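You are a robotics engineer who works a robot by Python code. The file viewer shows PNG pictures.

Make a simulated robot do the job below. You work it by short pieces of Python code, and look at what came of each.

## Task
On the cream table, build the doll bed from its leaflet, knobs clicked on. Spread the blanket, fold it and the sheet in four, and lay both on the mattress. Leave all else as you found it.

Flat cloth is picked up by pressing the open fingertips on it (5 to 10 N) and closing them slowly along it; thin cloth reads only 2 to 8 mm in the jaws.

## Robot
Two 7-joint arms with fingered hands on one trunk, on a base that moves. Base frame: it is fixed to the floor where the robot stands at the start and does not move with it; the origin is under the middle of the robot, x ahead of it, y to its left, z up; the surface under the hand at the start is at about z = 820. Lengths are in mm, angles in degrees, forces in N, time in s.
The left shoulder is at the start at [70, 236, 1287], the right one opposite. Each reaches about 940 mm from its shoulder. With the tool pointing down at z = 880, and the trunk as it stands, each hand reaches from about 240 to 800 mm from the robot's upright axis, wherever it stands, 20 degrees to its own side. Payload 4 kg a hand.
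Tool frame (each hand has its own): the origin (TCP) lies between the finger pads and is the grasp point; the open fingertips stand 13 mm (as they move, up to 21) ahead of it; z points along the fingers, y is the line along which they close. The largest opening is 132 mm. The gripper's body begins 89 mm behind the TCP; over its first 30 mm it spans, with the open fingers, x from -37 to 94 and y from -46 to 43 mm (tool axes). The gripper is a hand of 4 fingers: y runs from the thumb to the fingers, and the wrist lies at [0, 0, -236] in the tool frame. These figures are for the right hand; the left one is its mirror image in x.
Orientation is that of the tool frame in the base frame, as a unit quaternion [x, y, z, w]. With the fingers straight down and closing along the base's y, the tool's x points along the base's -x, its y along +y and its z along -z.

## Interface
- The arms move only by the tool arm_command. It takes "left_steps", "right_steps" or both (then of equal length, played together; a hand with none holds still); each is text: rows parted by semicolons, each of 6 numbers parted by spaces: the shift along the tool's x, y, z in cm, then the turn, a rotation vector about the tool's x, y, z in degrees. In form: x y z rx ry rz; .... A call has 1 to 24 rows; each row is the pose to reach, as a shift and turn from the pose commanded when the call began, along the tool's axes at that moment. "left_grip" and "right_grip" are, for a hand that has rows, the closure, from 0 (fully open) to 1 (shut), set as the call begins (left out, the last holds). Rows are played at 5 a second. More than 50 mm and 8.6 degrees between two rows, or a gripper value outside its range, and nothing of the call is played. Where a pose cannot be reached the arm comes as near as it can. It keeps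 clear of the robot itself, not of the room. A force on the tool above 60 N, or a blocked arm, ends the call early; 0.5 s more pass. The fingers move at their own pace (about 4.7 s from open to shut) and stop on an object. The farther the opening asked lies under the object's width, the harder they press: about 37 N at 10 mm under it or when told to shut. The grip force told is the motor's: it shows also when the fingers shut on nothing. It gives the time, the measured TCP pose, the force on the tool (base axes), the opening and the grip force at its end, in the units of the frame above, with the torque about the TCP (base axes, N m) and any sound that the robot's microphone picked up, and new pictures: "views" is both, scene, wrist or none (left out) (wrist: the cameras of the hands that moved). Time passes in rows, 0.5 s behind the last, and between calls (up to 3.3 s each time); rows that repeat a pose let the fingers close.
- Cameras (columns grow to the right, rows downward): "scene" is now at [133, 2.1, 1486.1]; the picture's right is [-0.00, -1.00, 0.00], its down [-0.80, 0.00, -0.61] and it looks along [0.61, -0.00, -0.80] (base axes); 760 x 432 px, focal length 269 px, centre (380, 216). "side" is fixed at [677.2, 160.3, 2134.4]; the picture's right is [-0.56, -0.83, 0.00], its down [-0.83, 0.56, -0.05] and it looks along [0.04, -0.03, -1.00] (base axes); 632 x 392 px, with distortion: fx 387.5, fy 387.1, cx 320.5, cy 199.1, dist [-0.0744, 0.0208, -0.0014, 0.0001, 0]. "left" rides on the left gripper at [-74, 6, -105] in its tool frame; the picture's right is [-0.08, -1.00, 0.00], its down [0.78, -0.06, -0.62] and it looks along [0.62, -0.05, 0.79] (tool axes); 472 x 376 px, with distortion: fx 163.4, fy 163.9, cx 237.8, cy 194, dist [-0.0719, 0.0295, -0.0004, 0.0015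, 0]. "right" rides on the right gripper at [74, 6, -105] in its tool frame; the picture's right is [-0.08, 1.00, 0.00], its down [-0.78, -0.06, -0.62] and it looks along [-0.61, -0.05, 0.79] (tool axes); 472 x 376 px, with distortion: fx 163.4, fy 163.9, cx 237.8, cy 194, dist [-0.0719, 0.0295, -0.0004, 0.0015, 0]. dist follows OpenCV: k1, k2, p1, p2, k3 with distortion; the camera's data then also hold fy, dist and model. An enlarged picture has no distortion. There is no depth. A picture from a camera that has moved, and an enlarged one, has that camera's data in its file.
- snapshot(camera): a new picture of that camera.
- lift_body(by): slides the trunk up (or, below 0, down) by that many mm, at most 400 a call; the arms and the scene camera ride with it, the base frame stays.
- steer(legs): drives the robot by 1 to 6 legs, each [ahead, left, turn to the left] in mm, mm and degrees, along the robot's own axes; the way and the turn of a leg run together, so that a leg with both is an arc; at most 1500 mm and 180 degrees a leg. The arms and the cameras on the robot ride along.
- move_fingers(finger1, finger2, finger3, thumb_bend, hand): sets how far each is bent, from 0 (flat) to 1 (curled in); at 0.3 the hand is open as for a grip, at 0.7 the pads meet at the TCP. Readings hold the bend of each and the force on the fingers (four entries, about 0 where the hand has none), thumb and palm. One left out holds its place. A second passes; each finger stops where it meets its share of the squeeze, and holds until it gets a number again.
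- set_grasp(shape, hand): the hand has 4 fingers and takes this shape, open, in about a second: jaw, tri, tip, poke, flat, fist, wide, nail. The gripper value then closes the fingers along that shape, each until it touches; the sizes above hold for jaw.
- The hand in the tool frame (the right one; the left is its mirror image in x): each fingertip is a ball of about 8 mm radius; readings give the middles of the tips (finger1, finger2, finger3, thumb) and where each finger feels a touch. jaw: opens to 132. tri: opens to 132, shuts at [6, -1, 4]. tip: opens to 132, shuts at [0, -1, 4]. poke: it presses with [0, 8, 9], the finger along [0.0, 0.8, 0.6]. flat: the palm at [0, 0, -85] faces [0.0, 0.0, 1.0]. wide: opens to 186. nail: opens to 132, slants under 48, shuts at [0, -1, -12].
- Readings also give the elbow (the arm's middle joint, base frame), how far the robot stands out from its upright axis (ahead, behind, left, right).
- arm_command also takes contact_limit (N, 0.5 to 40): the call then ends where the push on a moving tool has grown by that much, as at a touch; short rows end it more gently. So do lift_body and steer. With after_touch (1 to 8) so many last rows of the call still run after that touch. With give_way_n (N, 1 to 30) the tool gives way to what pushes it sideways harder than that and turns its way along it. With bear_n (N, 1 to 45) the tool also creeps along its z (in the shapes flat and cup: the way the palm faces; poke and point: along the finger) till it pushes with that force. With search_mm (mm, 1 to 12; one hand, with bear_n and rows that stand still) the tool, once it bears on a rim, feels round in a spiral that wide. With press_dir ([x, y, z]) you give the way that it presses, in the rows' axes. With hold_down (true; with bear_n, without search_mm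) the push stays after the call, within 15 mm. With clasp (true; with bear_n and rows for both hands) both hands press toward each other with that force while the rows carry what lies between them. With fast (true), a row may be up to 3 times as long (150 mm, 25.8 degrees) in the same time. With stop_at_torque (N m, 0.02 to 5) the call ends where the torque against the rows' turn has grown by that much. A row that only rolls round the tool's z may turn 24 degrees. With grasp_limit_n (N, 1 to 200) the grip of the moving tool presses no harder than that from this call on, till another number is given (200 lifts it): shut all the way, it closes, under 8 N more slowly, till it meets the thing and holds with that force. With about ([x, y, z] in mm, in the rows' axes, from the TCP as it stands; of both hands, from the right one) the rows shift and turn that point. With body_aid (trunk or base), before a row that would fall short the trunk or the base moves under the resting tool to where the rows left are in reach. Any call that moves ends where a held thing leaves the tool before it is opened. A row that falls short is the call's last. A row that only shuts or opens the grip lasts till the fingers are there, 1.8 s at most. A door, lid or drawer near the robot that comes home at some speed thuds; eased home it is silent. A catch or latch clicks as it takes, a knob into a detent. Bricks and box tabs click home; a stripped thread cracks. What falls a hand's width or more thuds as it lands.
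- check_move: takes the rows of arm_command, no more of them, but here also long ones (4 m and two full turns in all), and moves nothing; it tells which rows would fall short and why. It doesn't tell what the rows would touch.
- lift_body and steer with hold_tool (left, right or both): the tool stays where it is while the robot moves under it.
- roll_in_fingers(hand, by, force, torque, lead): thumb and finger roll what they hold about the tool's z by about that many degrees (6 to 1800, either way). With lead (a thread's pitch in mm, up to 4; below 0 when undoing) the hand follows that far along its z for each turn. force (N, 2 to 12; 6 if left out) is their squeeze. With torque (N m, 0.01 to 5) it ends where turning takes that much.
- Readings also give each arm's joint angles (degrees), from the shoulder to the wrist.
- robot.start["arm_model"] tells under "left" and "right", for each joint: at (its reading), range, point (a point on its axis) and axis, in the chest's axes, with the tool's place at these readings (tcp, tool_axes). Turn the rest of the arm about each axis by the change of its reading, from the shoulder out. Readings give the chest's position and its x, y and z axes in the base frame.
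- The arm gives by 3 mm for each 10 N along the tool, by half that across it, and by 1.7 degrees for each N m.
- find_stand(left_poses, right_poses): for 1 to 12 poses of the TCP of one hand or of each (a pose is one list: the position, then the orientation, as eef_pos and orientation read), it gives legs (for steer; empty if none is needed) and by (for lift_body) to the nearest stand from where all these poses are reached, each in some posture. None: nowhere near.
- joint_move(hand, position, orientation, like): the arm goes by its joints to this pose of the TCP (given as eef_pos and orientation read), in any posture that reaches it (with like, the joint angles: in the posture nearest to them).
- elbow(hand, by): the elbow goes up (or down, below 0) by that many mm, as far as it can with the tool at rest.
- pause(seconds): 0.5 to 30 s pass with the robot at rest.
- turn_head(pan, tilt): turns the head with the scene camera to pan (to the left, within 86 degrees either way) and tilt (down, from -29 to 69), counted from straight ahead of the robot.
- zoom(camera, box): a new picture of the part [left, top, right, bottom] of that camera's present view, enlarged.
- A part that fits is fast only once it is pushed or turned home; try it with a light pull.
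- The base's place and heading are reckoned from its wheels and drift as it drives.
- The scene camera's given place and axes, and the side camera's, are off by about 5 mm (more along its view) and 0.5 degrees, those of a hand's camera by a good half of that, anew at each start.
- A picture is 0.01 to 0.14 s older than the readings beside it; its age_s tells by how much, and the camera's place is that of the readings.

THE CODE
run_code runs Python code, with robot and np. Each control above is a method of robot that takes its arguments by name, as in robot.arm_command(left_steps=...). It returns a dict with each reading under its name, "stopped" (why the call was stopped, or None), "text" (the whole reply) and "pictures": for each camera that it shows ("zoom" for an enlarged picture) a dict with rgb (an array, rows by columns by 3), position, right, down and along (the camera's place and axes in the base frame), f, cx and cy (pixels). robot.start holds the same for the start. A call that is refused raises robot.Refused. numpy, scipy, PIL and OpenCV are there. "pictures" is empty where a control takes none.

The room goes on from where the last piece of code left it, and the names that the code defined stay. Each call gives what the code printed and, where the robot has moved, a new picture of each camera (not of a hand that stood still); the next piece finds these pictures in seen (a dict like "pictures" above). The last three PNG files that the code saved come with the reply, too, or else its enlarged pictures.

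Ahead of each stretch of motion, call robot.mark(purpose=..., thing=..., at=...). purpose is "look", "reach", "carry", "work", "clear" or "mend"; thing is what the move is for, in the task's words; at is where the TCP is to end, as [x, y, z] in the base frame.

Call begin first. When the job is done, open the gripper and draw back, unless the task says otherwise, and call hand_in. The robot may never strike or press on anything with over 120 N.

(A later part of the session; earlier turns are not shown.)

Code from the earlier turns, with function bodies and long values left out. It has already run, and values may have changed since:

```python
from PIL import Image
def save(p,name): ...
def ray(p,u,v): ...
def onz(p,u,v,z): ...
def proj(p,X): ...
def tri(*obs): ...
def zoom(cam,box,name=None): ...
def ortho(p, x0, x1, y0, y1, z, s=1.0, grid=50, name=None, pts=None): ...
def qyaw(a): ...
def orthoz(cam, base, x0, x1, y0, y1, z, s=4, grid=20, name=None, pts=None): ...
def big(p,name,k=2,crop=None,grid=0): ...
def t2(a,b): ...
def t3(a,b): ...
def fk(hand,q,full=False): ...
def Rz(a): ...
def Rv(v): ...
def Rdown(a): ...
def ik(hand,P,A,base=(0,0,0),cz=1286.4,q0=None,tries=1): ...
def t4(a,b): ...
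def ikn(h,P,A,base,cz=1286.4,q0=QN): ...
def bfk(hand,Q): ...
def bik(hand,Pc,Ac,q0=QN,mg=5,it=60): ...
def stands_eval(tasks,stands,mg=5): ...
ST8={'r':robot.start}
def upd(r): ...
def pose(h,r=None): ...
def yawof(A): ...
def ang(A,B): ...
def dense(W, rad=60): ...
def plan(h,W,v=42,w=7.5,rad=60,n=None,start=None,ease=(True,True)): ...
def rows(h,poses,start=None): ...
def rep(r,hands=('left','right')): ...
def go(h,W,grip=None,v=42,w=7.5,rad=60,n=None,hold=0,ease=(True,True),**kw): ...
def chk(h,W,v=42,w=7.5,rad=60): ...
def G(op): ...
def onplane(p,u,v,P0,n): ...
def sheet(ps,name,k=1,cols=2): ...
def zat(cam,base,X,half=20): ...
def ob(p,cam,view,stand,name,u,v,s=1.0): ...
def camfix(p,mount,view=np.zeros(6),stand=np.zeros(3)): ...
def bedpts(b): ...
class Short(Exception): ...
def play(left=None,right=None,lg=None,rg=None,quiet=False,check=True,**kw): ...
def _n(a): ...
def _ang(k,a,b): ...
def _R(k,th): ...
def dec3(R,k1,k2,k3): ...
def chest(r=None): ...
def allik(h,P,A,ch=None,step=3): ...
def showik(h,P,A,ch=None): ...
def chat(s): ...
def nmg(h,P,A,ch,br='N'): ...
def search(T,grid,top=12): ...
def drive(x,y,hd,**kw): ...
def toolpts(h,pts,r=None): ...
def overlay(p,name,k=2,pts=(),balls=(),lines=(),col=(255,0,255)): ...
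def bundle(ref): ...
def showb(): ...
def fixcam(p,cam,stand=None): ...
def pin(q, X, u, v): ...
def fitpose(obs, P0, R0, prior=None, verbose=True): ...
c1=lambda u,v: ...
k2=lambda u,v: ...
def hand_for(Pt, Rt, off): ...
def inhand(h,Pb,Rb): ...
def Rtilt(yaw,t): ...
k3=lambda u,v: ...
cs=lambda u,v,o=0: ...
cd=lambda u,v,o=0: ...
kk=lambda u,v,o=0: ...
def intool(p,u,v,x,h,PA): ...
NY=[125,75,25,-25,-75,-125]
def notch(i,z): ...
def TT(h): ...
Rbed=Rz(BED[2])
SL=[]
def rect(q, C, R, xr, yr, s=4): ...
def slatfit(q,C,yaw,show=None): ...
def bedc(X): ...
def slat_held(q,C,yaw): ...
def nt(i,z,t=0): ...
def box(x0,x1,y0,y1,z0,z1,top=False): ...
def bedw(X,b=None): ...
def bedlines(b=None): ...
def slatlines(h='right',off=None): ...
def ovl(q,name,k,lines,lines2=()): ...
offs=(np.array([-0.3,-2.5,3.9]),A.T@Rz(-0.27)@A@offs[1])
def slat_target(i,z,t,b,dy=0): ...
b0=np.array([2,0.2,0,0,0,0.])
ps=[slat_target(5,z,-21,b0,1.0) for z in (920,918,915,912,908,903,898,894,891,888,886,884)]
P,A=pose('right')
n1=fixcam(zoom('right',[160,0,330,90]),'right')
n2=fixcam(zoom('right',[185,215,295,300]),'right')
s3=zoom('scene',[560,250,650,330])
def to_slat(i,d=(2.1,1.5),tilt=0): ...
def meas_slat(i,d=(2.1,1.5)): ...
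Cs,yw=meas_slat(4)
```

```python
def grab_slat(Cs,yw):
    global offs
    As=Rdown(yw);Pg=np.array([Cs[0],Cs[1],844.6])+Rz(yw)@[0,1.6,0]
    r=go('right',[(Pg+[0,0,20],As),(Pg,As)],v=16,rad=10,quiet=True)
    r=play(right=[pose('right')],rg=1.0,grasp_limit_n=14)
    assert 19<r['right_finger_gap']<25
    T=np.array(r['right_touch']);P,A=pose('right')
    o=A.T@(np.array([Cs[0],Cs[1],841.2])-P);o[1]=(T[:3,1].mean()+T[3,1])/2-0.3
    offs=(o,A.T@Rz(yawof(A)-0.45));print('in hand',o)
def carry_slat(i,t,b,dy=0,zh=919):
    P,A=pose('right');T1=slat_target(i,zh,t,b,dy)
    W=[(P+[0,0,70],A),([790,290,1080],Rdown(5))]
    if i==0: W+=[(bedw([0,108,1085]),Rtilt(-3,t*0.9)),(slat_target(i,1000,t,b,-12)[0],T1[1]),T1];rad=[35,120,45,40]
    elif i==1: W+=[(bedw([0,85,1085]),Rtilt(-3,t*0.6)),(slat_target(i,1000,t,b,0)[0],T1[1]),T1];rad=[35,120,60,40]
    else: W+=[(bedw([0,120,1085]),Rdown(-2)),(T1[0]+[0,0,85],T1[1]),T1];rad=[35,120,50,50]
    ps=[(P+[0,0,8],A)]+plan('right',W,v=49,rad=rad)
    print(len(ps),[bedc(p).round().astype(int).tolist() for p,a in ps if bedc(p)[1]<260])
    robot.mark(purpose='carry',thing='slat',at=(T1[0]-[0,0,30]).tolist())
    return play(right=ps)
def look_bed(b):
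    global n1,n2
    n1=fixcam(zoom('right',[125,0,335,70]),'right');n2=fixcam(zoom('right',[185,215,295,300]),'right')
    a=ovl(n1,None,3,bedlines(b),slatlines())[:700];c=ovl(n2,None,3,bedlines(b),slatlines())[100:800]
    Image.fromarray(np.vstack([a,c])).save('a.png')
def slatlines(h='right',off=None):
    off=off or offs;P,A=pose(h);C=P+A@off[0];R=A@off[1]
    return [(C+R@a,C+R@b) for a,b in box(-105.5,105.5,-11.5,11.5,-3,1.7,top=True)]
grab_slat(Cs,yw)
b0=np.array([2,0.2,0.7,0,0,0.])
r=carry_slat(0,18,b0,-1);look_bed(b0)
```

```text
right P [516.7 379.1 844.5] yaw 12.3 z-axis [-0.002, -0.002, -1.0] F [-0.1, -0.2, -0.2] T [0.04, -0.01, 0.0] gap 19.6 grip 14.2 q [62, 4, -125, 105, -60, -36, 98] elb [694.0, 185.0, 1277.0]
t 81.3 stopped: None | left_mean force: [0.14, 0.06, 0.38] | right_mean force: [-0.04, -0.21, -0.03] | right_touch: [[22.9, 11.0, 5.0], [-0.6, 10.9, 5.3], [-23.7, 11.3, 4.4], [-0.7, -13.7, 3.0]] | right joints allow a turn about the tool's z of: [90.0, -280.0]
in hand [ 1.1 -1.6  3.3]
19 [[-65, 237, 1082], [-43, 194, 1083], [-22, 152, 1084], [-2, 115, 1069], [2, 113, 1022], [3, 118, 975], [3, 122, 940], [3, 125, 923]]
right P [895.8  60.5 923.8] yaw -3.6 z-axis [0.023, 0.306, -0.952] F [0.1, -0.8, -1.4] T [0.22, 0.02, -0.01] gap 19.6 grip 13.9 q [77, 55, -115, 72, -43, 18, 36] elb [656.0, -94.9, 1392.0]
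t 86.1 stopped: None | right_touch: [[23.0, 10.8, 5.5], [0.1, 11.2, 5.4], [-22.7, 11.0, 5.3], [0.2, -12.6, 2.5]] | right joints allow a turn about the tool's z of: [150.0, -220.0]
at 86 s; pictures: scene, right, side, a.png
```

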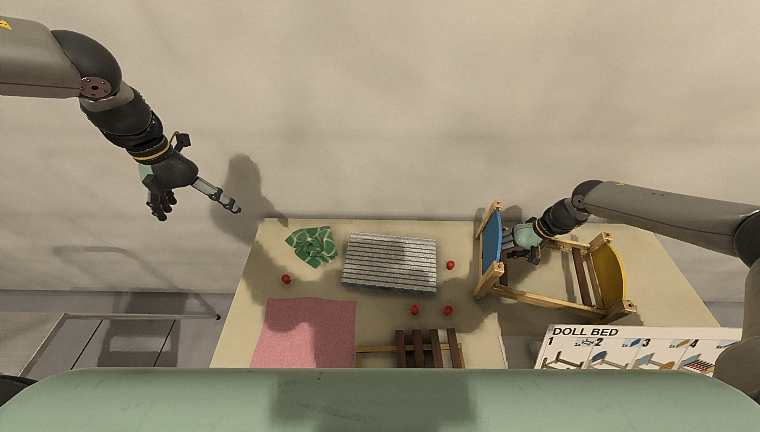

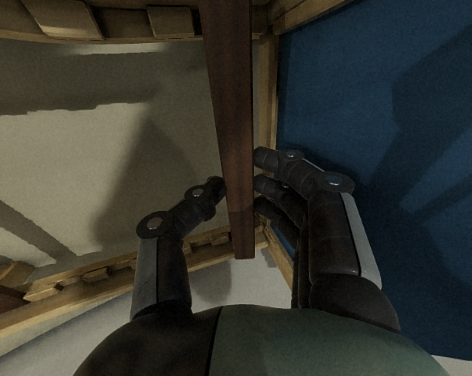

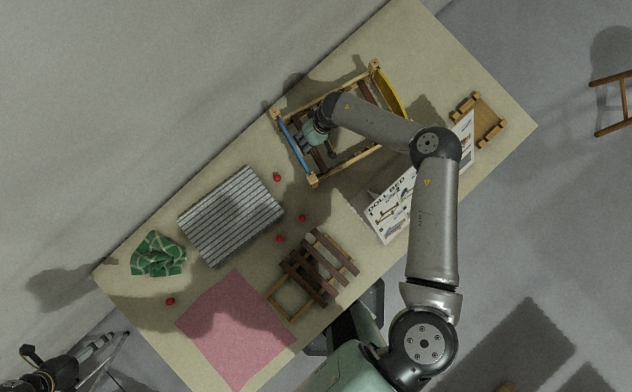

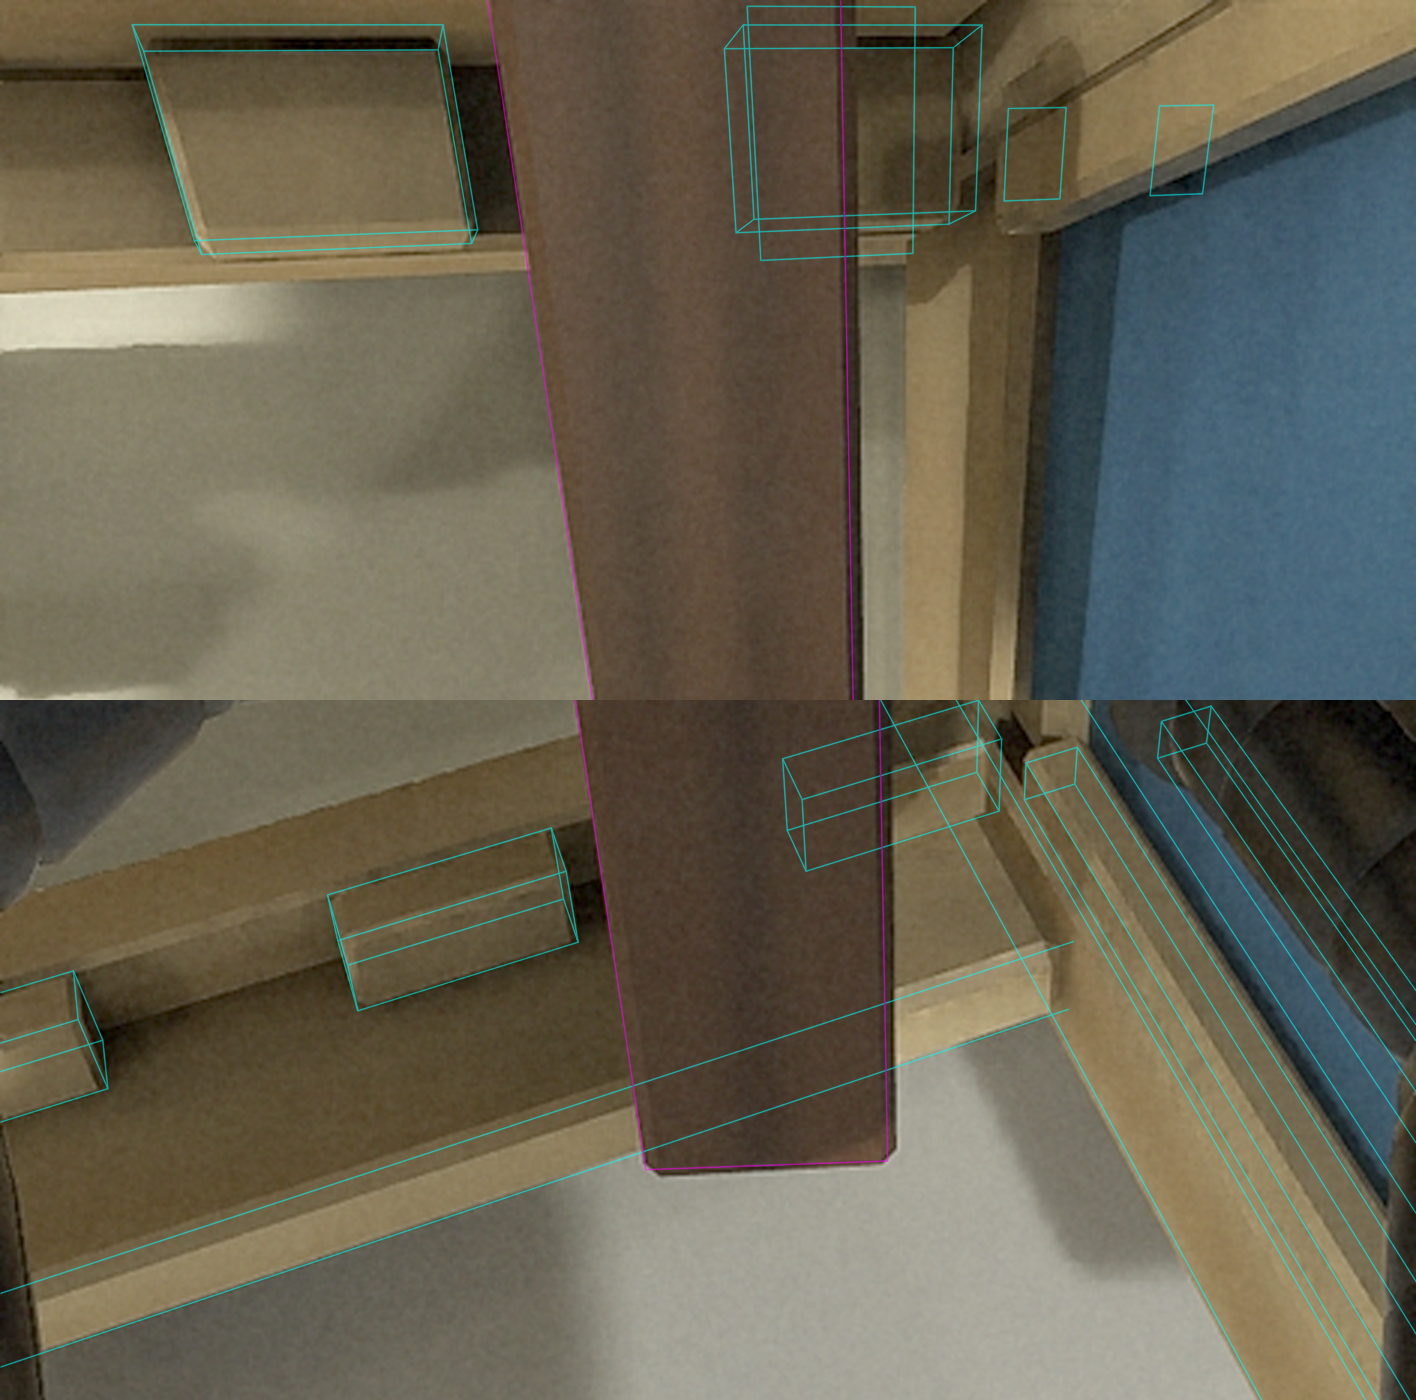

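```python
def lower_slat(i,t,b,dy=0,zs=(918,916,913,910,906,901,897,894,891,888,886,884)):
    P,A=pose('right');print('from',bedc(P+A@offs[0]))
    ps=[slat_target(i,z,t,b,dy) for z in zs]
    robot.mark(purpose='carry',thing='slat',at=ps[-3][0].tolist())
    r=play(right=ps,contact_limit=2.5)
    P,A=pose('right');c=bedc(P+A@offs[0]);print('slat now',c);return c
offs=(offs[0]+[-0.5,0.5,0],offs[1]);b0=np.array([2.3,0.2,0.7,0,0,0.])
c=lower_slat(0,18,b0,-1)
if c[2]<893.5:
    P,A=pose('right');robot.mark(purpose='clear',thing='slat',at=(P+[0,-6,45]).tolist())
    r=play(right=[(P,A)],rg=G(29))
look_bed(b0)
```

```text
from [  1.7 123.4 920.3]
right P [896.9  61.6 894.2] yaw -3.6 z-axis [0.023, 0.306, -0.952] F [0.2, -0.8, 0.7] T [0.19, 0.0, 0.0] gap 18.4 grip 13.8 q [73, 52, -114, 67, -40, 19, 35] elb [662.1, -80.9, 1373.0]
t 89.0 stopped: stopped in row 12 (right hand): the force on the tool changed by as much as was asked; the commanded pose now lies on the row's line, as far along as the tool got | right_touch: [[23.3, 11.0, 4.6], [0.7, 11.0, 5.2], [-22.7, 11.0, 5.3], [0.5, -12.9, 3.7]] | right joints allow a turn about the tool's z of: [160.0, -220.0] | stopped in row 12 (right hand): the force on the tool changed by as much as was asked; the commanded pose now lies on the row's line, as far along as the tool got
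slat now [  2.7 124.6 890.7]
right P [896.4  61.5 893.3] yaw -3.6 z-axis [0.023, 0.306, -0.952] F [0.0, -0.8, -1.1] T [0.21, 0.0, -0.01] gap 27.8 grip 0.1 q [73, 52, -114, 67, -40, 19, 35] elb [662.1, -80.9, 1373.0]
t 90.1 stopped: None | left_mean force: [-0.13, 0.47, 0.38] | right_mean force: [0.12, -0.67, -0.53] | right joints allow a turn about the tool's z of: [160.0, -220.0]
at 90 s; pictures: scene, right, side, a.png
```

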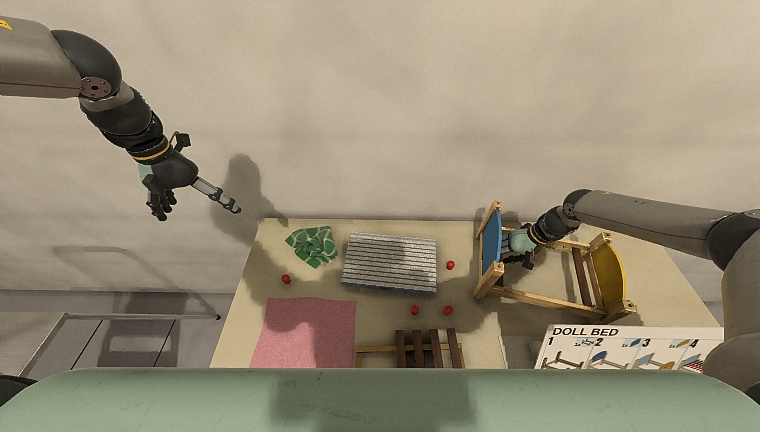

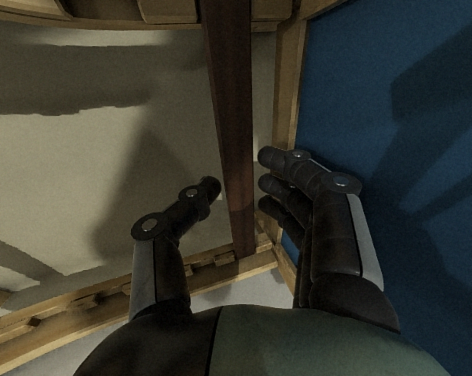

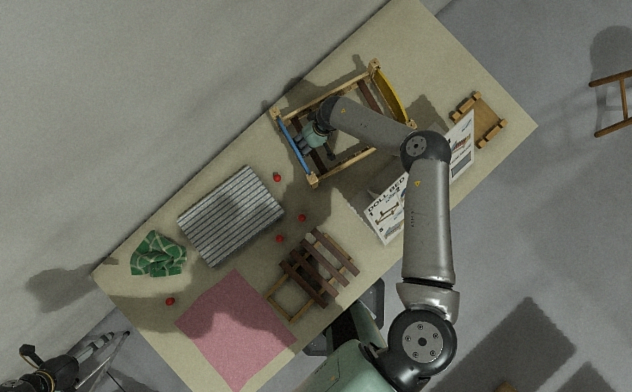

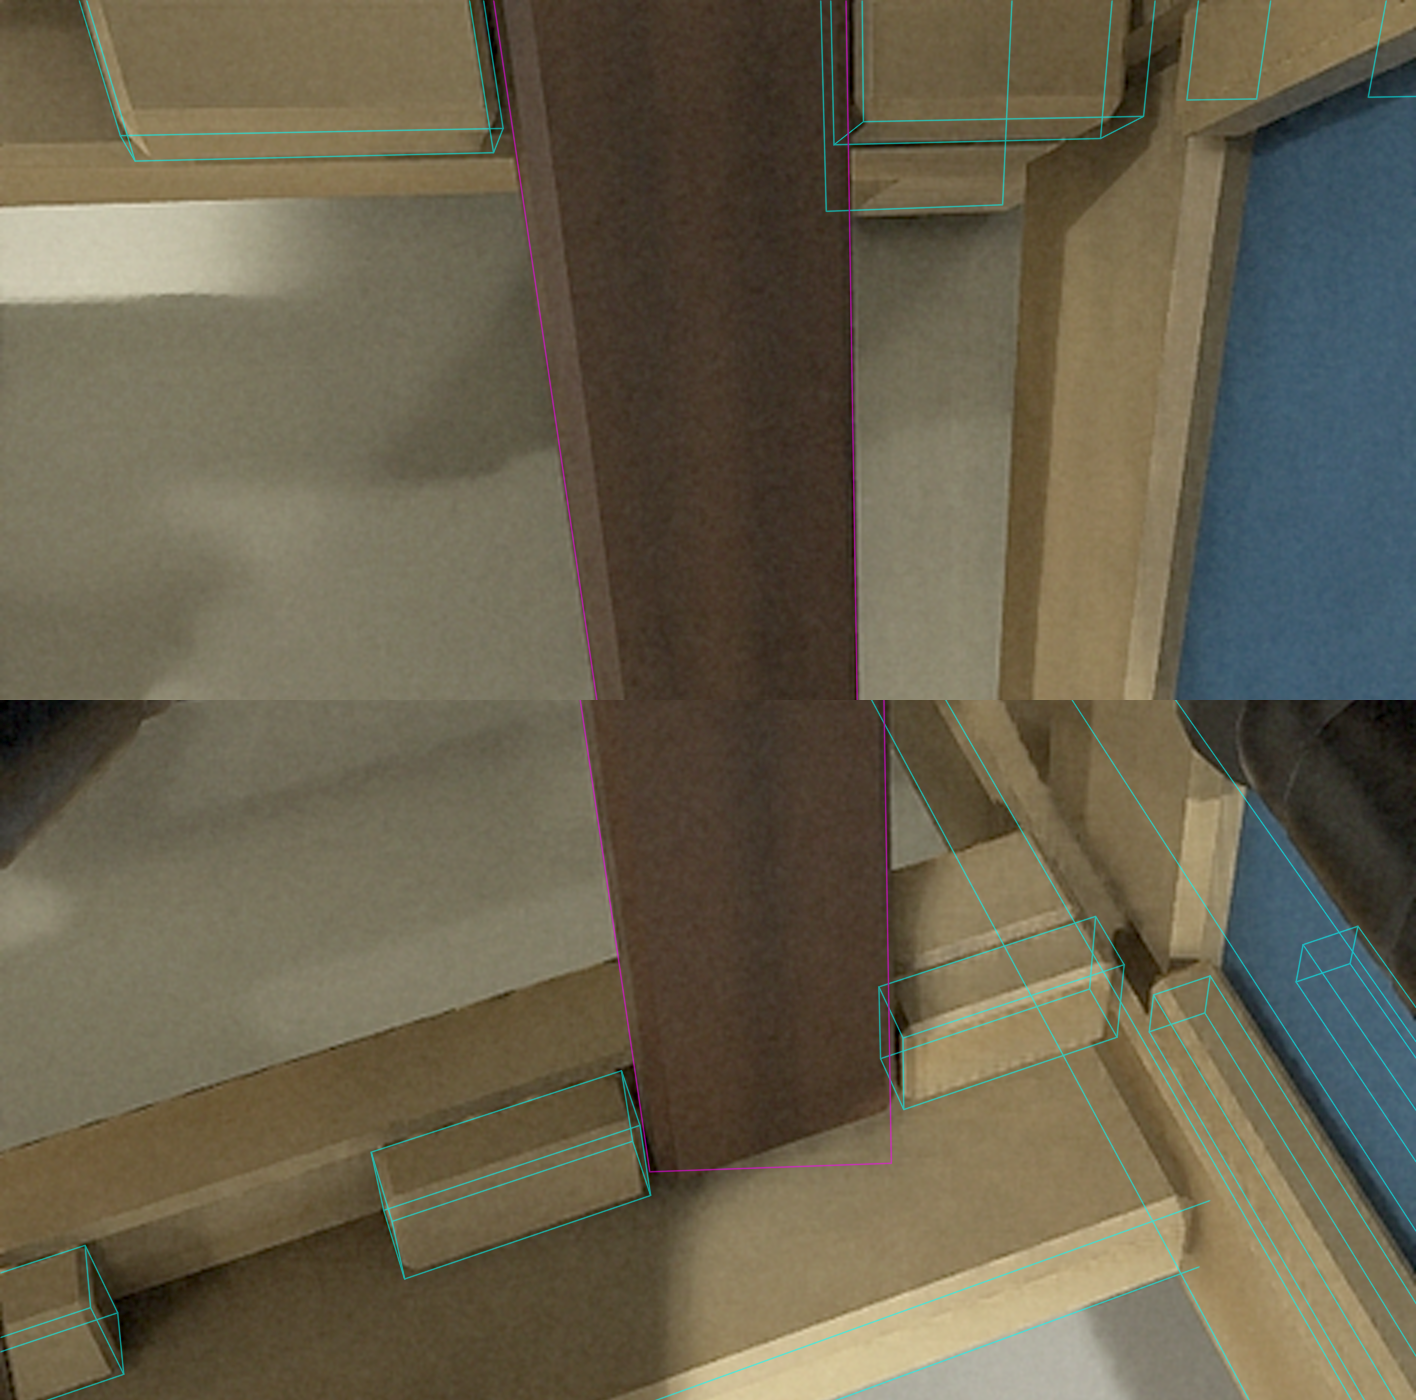

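```python
def cycle(k,i,tilt_prev=0):
    global b0
    to_slat(k,tilt=tilt_prev);Cs,yw=meas_slat(k)
    assert np.linalg.norm(Cs[:2]-SL[k][0][:2]-[2.1,1.5])<3 and abs(yw-12.2)<0.8
    grab_slat(Cs,yw)
    carry_slat(i,0,b0,0,zh=916);look_bed(b0)
cycle(3,4,18)
```

```text
17 rows; lowest over headboard 1077.2079473714168
right P [524.2 328.6 887.3] yaw 12.3 z-axis [-0.006, -0.001, -1.0] F [0.1, -0.1, -0.2] T [0.01, 0.02, 0.0] gap 29.4 grip 0.0 q [66, 13, -124, 118, -64, -38, 100] elb [712.0, 133.0, 1302.1]
t 94.5 stopped: None | right joints allow a turn about the tool's z of: [80.0, -280.0]
slat [526.  328.9 842.5] yaw 12.16 len 210.5 widths 24.0 23.0
centre by near end [526.2 329.  842.5] expected [525.6 329.3 842. ]
right P [525.9 330.4 844.2] yaw 12.3 z-axis [0.002, 0.004, -1.0] F [0.0, -0.3, -0.3] T [0.05, -0.01, 0.01] gap 18.4 grip 14.0 q [62, 14, -126, 110, -57, -40, 92] elb [699.1, 127.9, 1279.0]
t 97.2 stopped: None | left_mean force: [-0.38, 0.22, 0.31] | right_mean force: [-0.08, -0.24, -0.14] | right_touch: [[22.9, 10.7, 4.8], [0.1, 10.7, 5.6], [-22.8, 11.3, 4.6], [0.0, -13.1, 3.5]] | right joints allow a turn about the tool's z of: [100.0, -270.0]
Traceback (most recent call last):
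  File "code58", line 7, in <module>
    cycle(3,4,18)
    ~~~~~^^^^^^^^
  File "code58", line 5, in cycle
    grab_slat(Cs,yw)
    ~~~~~~~~~^^^^^^^
  File "code56", line 6, in grab_slat
    assert 19<r['right_finger_gap']<25
           ^^^^^^^^^^^^^^^^^^^^^^^^^^^
AssertionError
at 97 s; pictures: scene, right, side, a.png
```

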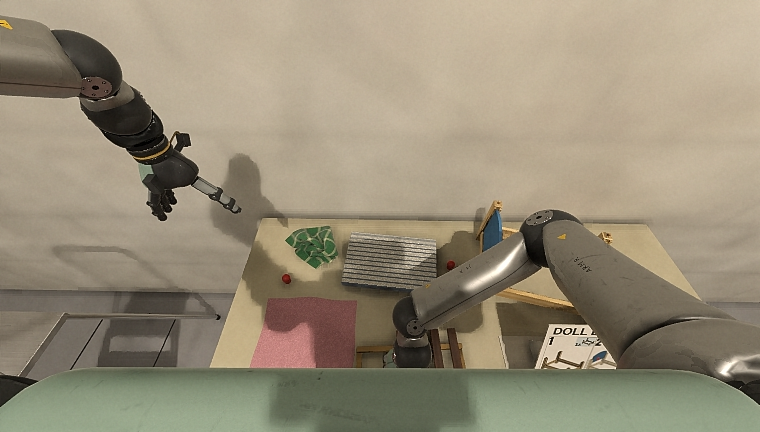

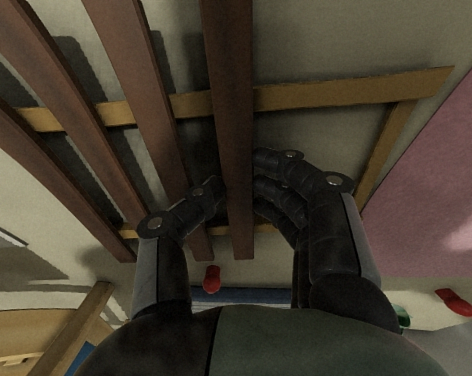

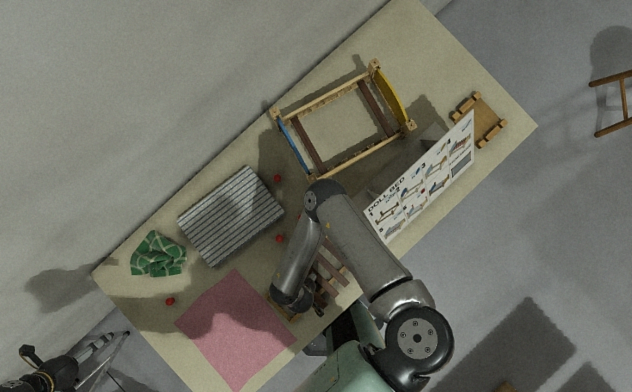

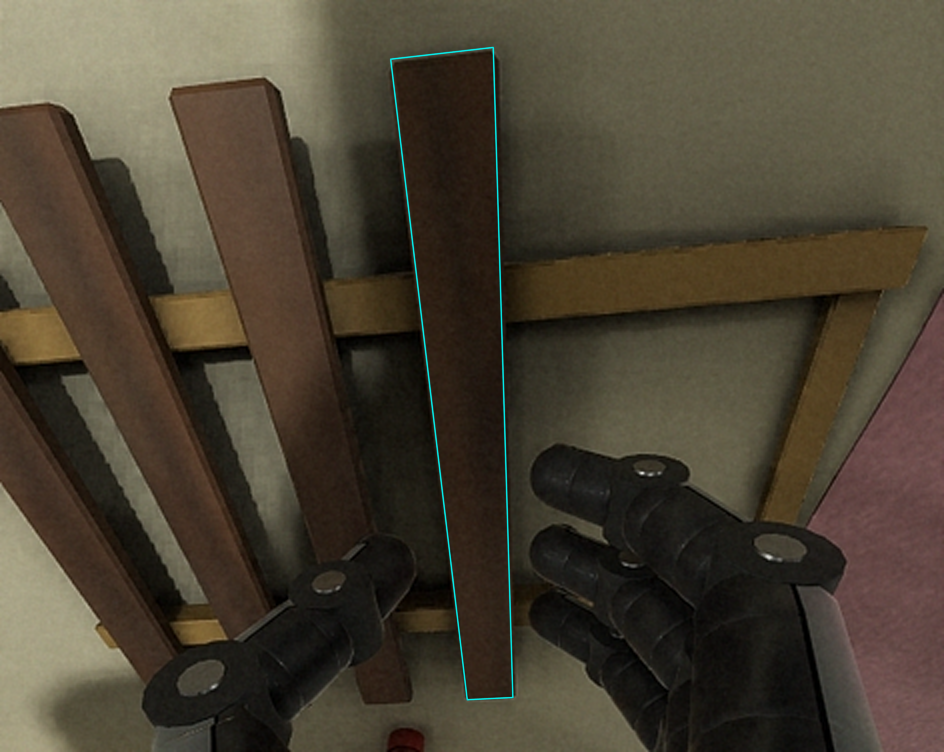

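```python
def held_off(Cs):
    global offs
    r=ST8['r'];T=np.array(r['right_touch']);P,A=pose('right')
    assert len(T)==4 and 21<T[:3,1].mean()-T[3,1]<27
    o=A.T@(np.array([Cs[0],Cs[1],841.2])-P);o[1]=(T[:3,1].mean()+T[3,1])/2;o[0]-=0.3
    offs=(o,A.T@Rz(yawof(A)-0.45));print('in hand',o)
def grab_slat(Cs,yw):
    As=Rdown(yw);Pg=np.array([Cs[0],Cs[1],844.6])+Rz(yw)@[0,1.4,0]
    go('right',[(Pg+[0,0,20],As),(Pg,As)],v=16,rad=10,quiet=True)
    play(right=[pose('right')],rg=1.0,grasp_limit_n=14);held_off(Cs)
held_off([526.2,329.0])
carry_slat(4,0,b0,0,zh=916);look_bed(b0)
```

```text
in hand [-0.3 -1.1  3. ]
21 [[-73, 257, 1081], [-50, 215, 1083], [-28, 173, 1084], [-9, 129, 1082], [0, 84, 1070], [1, 39, 1052], [1, -5, 1033], [2, -48, 1012], [2, -72, 972], [2, -74, 936], [2, -74, 920]]
right P [ 882.5 -136.8  919.7] yaw -3.4 z-axis [0.004, 0.002, -1.0] F [-0.1, -0.2, -0.6] T [0.05, -0.02, 0.01] gap 18.4 grip 14.4 q [80, 59, -124, 60, -49, 15, 22] elb [643.2, -112.2, 1401.0]
t 102.3 stopped: None | right_touch: [[23.2, 10.7, 5.7], [0.4, 11.0, 5.5], [-22.4, 11.4, 5.4], [-0.3, -13.7, 4.5]] | right joints allow a turn about the tool's z of: [170.0, -200.0]
at 102 s; pictures: scene, right, side, a.png
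```

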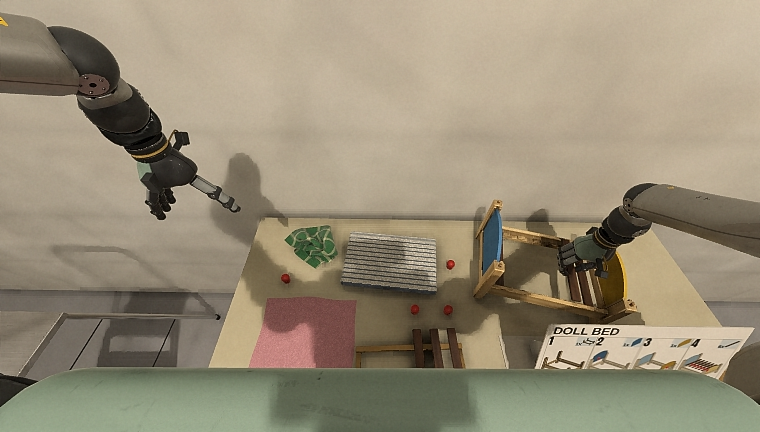

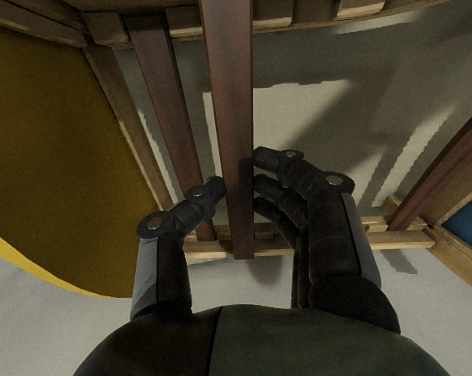

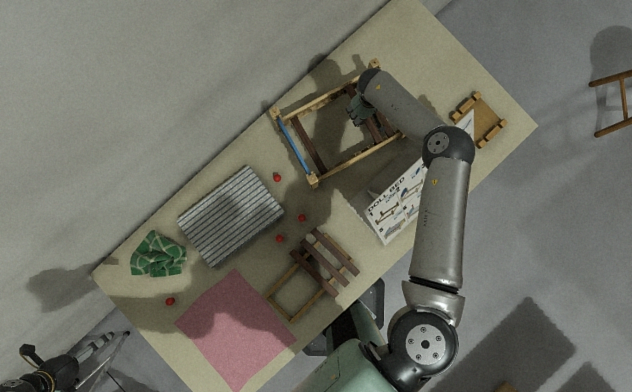

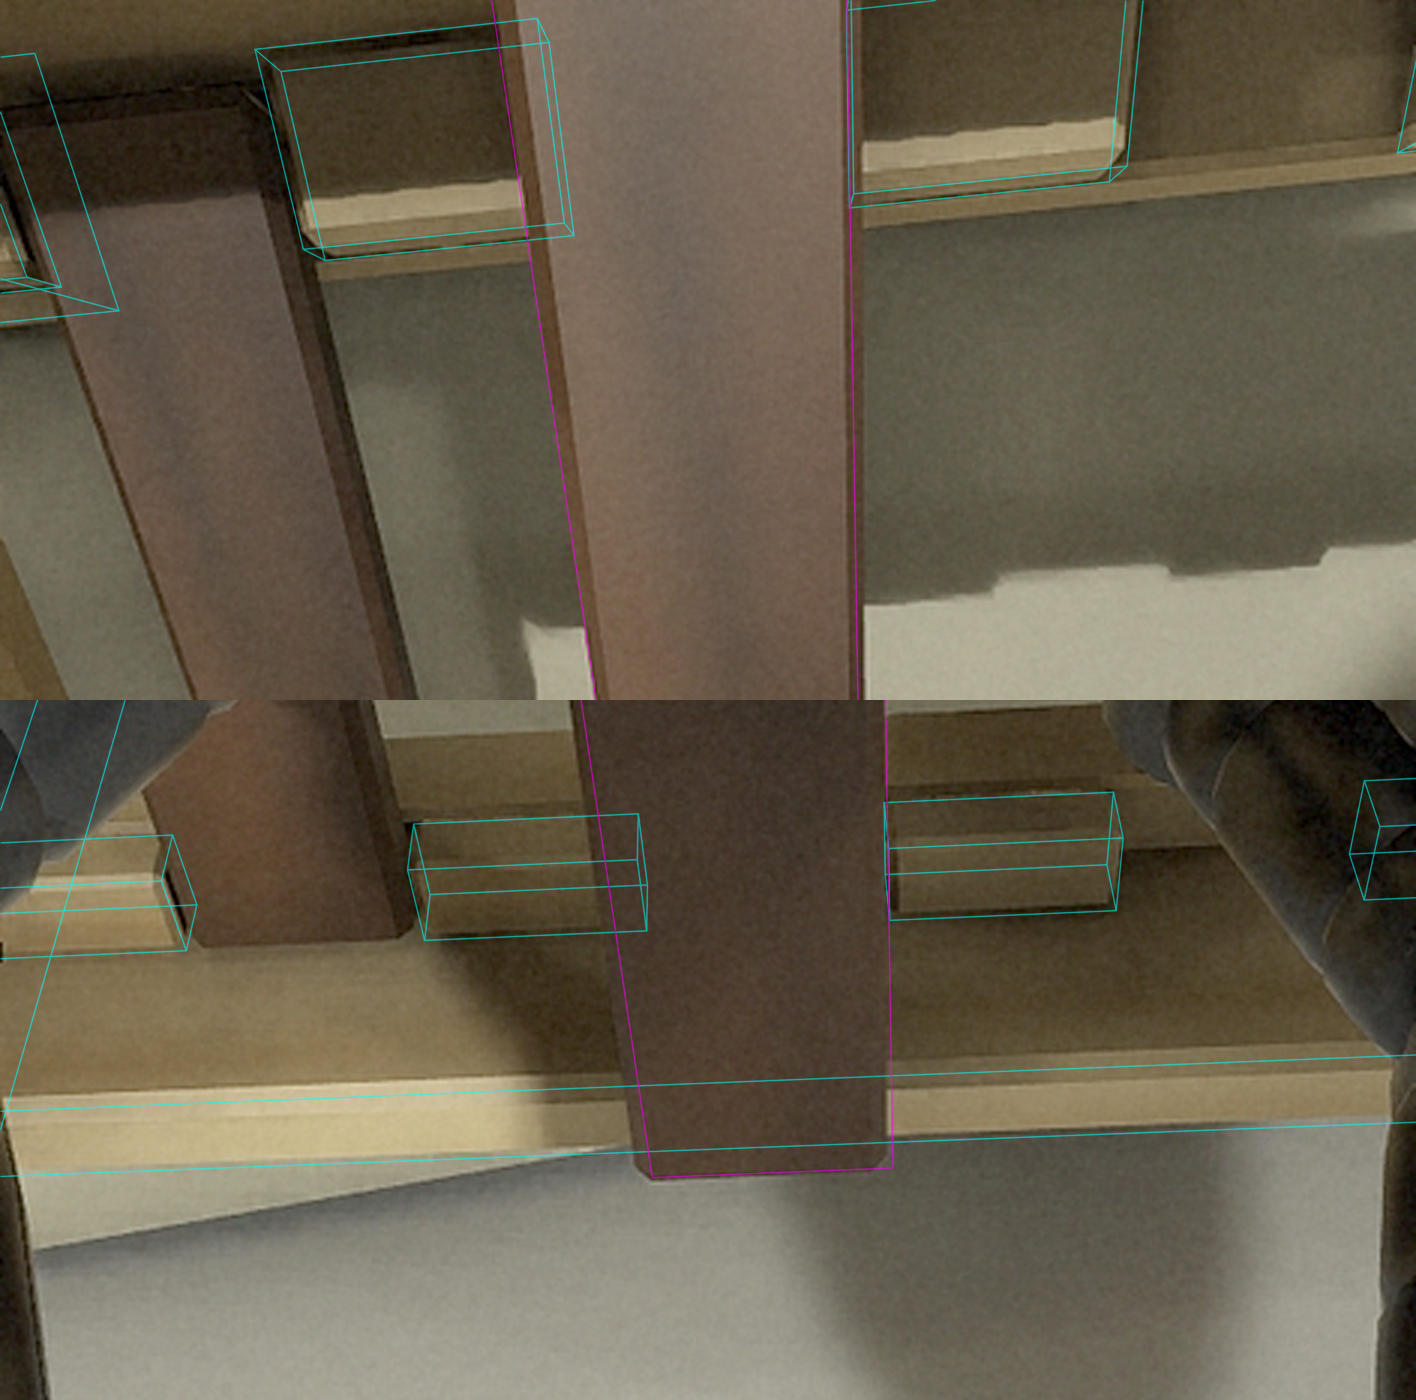

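```python
def adj(near,far,dx=0):
    global offs
    P,A=pose('right');offs=(offs[0]+[dx,(near+far)/2,0],A.T@Rz(np.degrees((far-near)/200))@A@offs[1])
def set_slat(i,b):
    c=lower_slat(i,0,b,0,zs=(915,913,910,906,901,897,893,890,888,886,884,882,880))
    if c[2]<888.7:
        P,A=pose('right');robot.mark(purpose='clear',thing='slat',at=(P+[0,0,45]).tolist())
        play(right=[(P,A)],rg=G(29))
    look_bed(b)
adj(0.4,-0.9);b0=np.array([2.2,0.1,0,0,0,0.])
set_slat(4,b0)
```

```text
from [  3.  -75.7 916.7]
right P [ 881.4 -134.9  891.1] yaw -3.4 z-axis [0.004, 0.002, -1.0] F [-0.3, 0.0, 0.3] T [0.06, -0.02, 0.01] gap 18.6 grip 13.8 q [76, 56, -124, 55, -46, 17, 23] elb [649.9, -100.0, 1381.1]
t 105.0 stopped: stopped in row 11 (right hand): the force on the tool changed by as much as was asked; the commanded pose now lies on the row's line, as far along as the tool got | right_touch: [[23.0, 10.7, 5.2], [-0.6, 10.9, 4.9], [-23.0, 10.8, 5.6], [1.0, -13.0, 3.6]] | right joints allow a turn about the tool's z of: [180.0, -200.0] | stopped in row 11 (right hand): the force on the tool changed by as much as was asked; the commanded pose now lies on the row's line, as far along as the tool got
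slat now [  1.7 -73.8 888.1]
right P [ 881.4 -135.4  890.9] yaw -3.4 z-axis [0.004, 0.002, -1.0] F [0.0, -0.1, -0.3] T [0.03, 0.0, -0.01] gap 28.3 grip 0.1 q [76, 56, -124, 55, -46, 17, 23] elb [649.9, -100.0, 1381.1]
t 106.2 stopped: None | left_mean force: [-0.07, 0.07, 0.14] | right_mean force: [-0.1, -0.06, 0.18] | right joints allow a turn about the tool's z of: [180.0, -200.0]
at 106 s; pictures: scene, right, side, a.png
```

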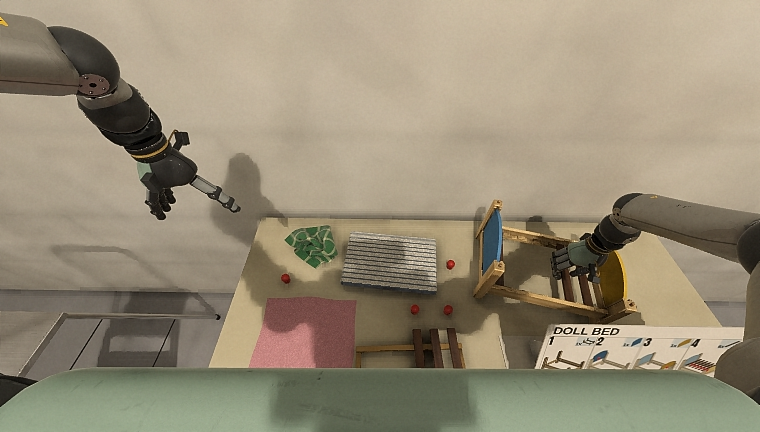

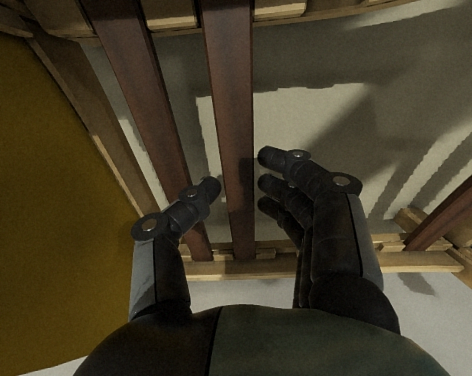

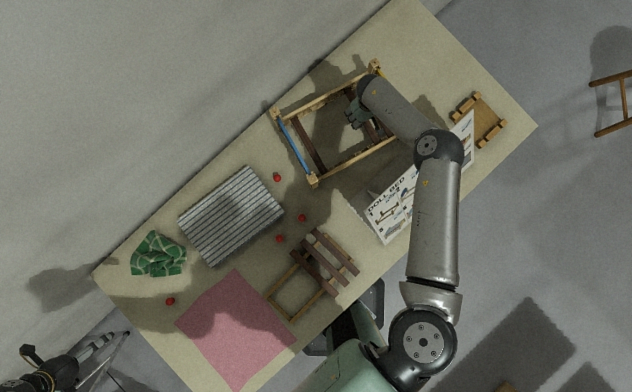

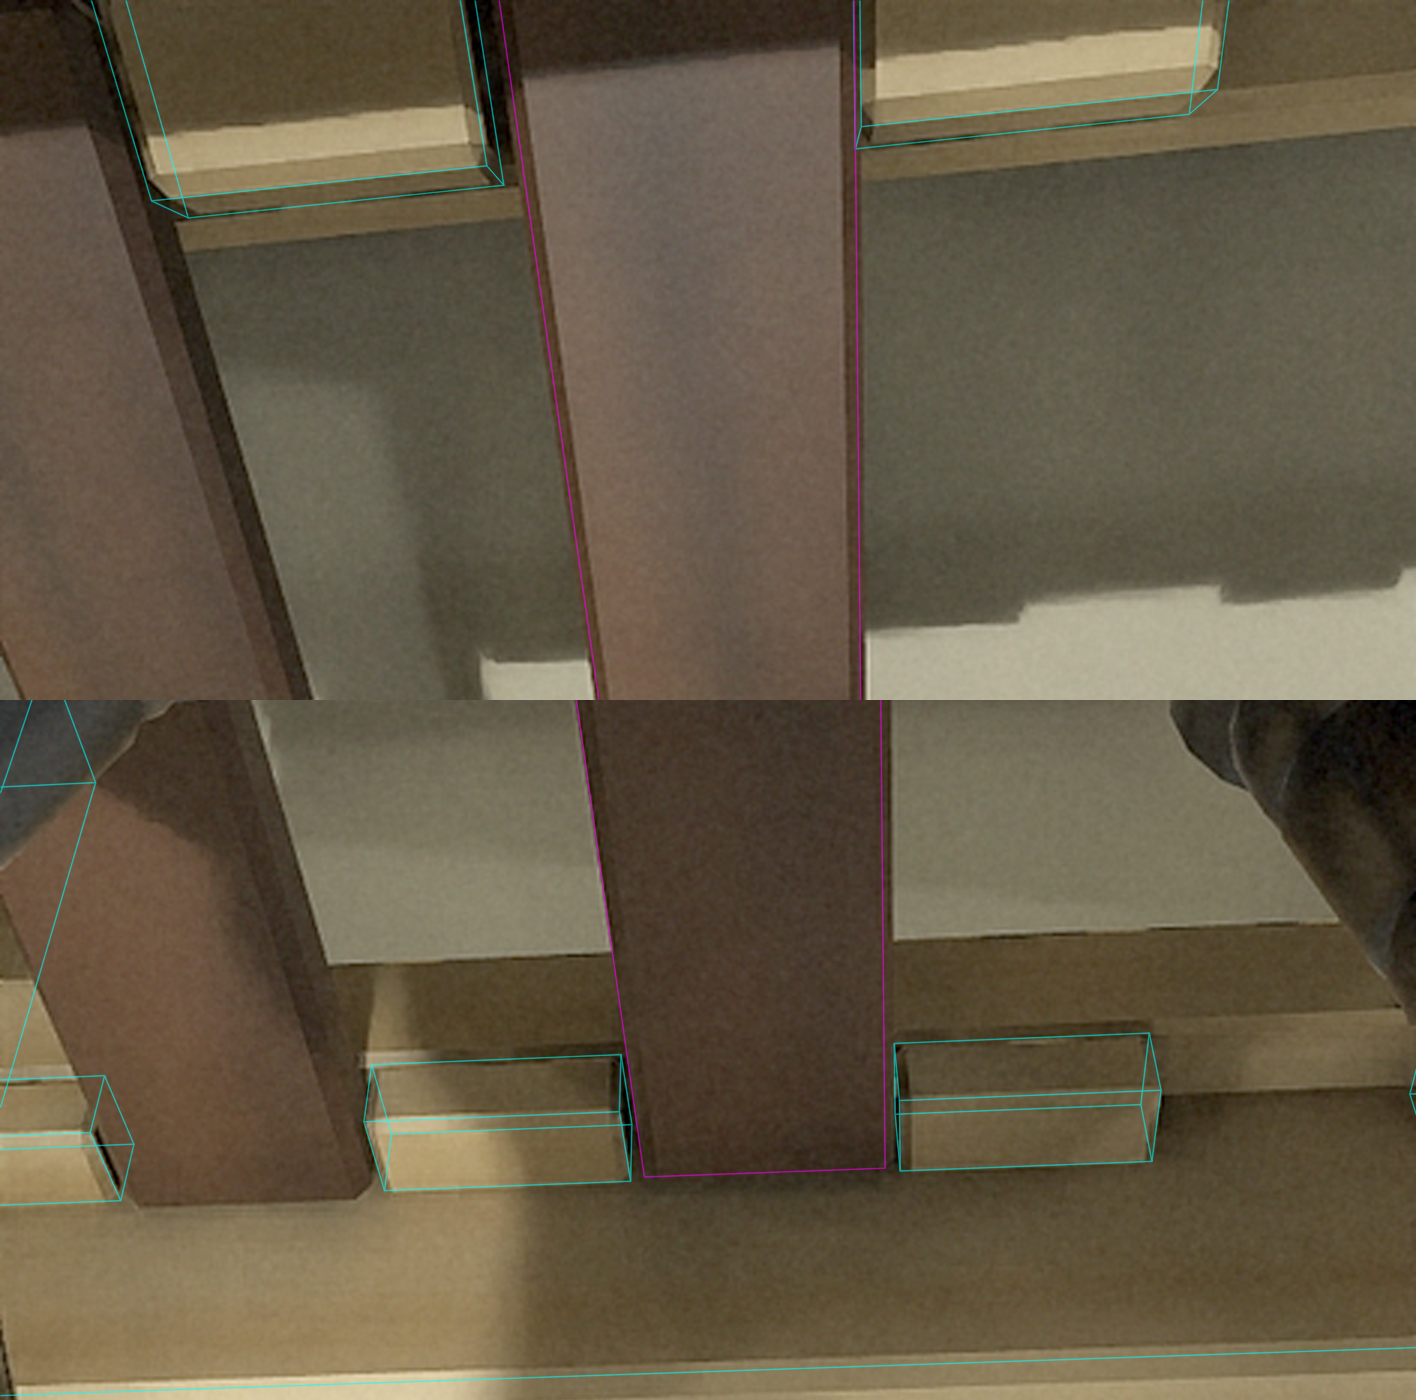

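```python
cycle(2,3)
```

```text
19 rows; lowest over headboard 1074.058538507701
right P [535.2 279.5 886.1] yaw 12.3 z-axis [-0.002, -0.0, -1.0] F [0.1, -0.1, -0.3] T [0.01, 0.02, 0.0] gap 29.2 grip 0.1 q [67, 23, -126, 122, -61, -41, 93] elb [710.0, 72.9, 1306.9]
t 111.1 stopped: None | right joints allow a turn about the tool's z of: [90.0, -270.0]
slat [536.2 280.2 842.5] yaw 12.16 len 209.5 widths 23.0 22.5
centre by near end [536.9 280.3 842.5] expected [536.7 280.6 842. ]
right P [536.6 281.5 845. ] yaw 12.3 z-axis [-0.002, -0.002, -1.0] F [-0.2, -0.1, -0.2] T [0.02, -0.03, 0.0] gap 19.1 grip 13.7 q [62, 23, -126, 115, -55, -42, 84] elb [697.0, 69.1, 1281.9]
t 113.8 stopped: None | left_mean force: [-0.43, 0.32, 0.14] | right_mean force: [-0.04, -0.03, -0.12] | right_touch: [[23.1, 12.0, 5.0], [-0.2, 11.7, 5.7], [-22.4, 11.0, 4.6], [0.2, -12.4, 3.7]] | right joints allow a turn about the tool's z of: [100.0, -270.0]
in hand [-0.4 -0.4  3.8]
20 [[-68, 248, 1082], [-46, 206, 1083], [-24, 164, 1084], [-6, 121, 1079], [1, 78, 1062], [1, 37, 1039], [2, -2, 1013], [2, -23, 972], [2, -24, 936], [2, -24, 920]]
right P [884.3 -87.  918.1] yaw -3.6 z-axis [-0.002, -0.002, -1.0] F [-0.1, -0.3, -0.7] T [0.07, -0.01, 0.0] gap 18.9 grip 13.8 q [80, 57, -122, 66, -51, 10, 27] elb [650.0, -105.1, 1401.0]
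t 118.9 stopped: None | right_touch: [[23.5, 12.1, 4.9], [1.1, 10.4, 5.1], [-22.4, 11.0, 4.9], [-0.3, -12.7, 3.1]] | right joints allow a turn about the tool's z of: [160.0, -210.0]
at 119 s; pictures: scene, right, side, a.png
```

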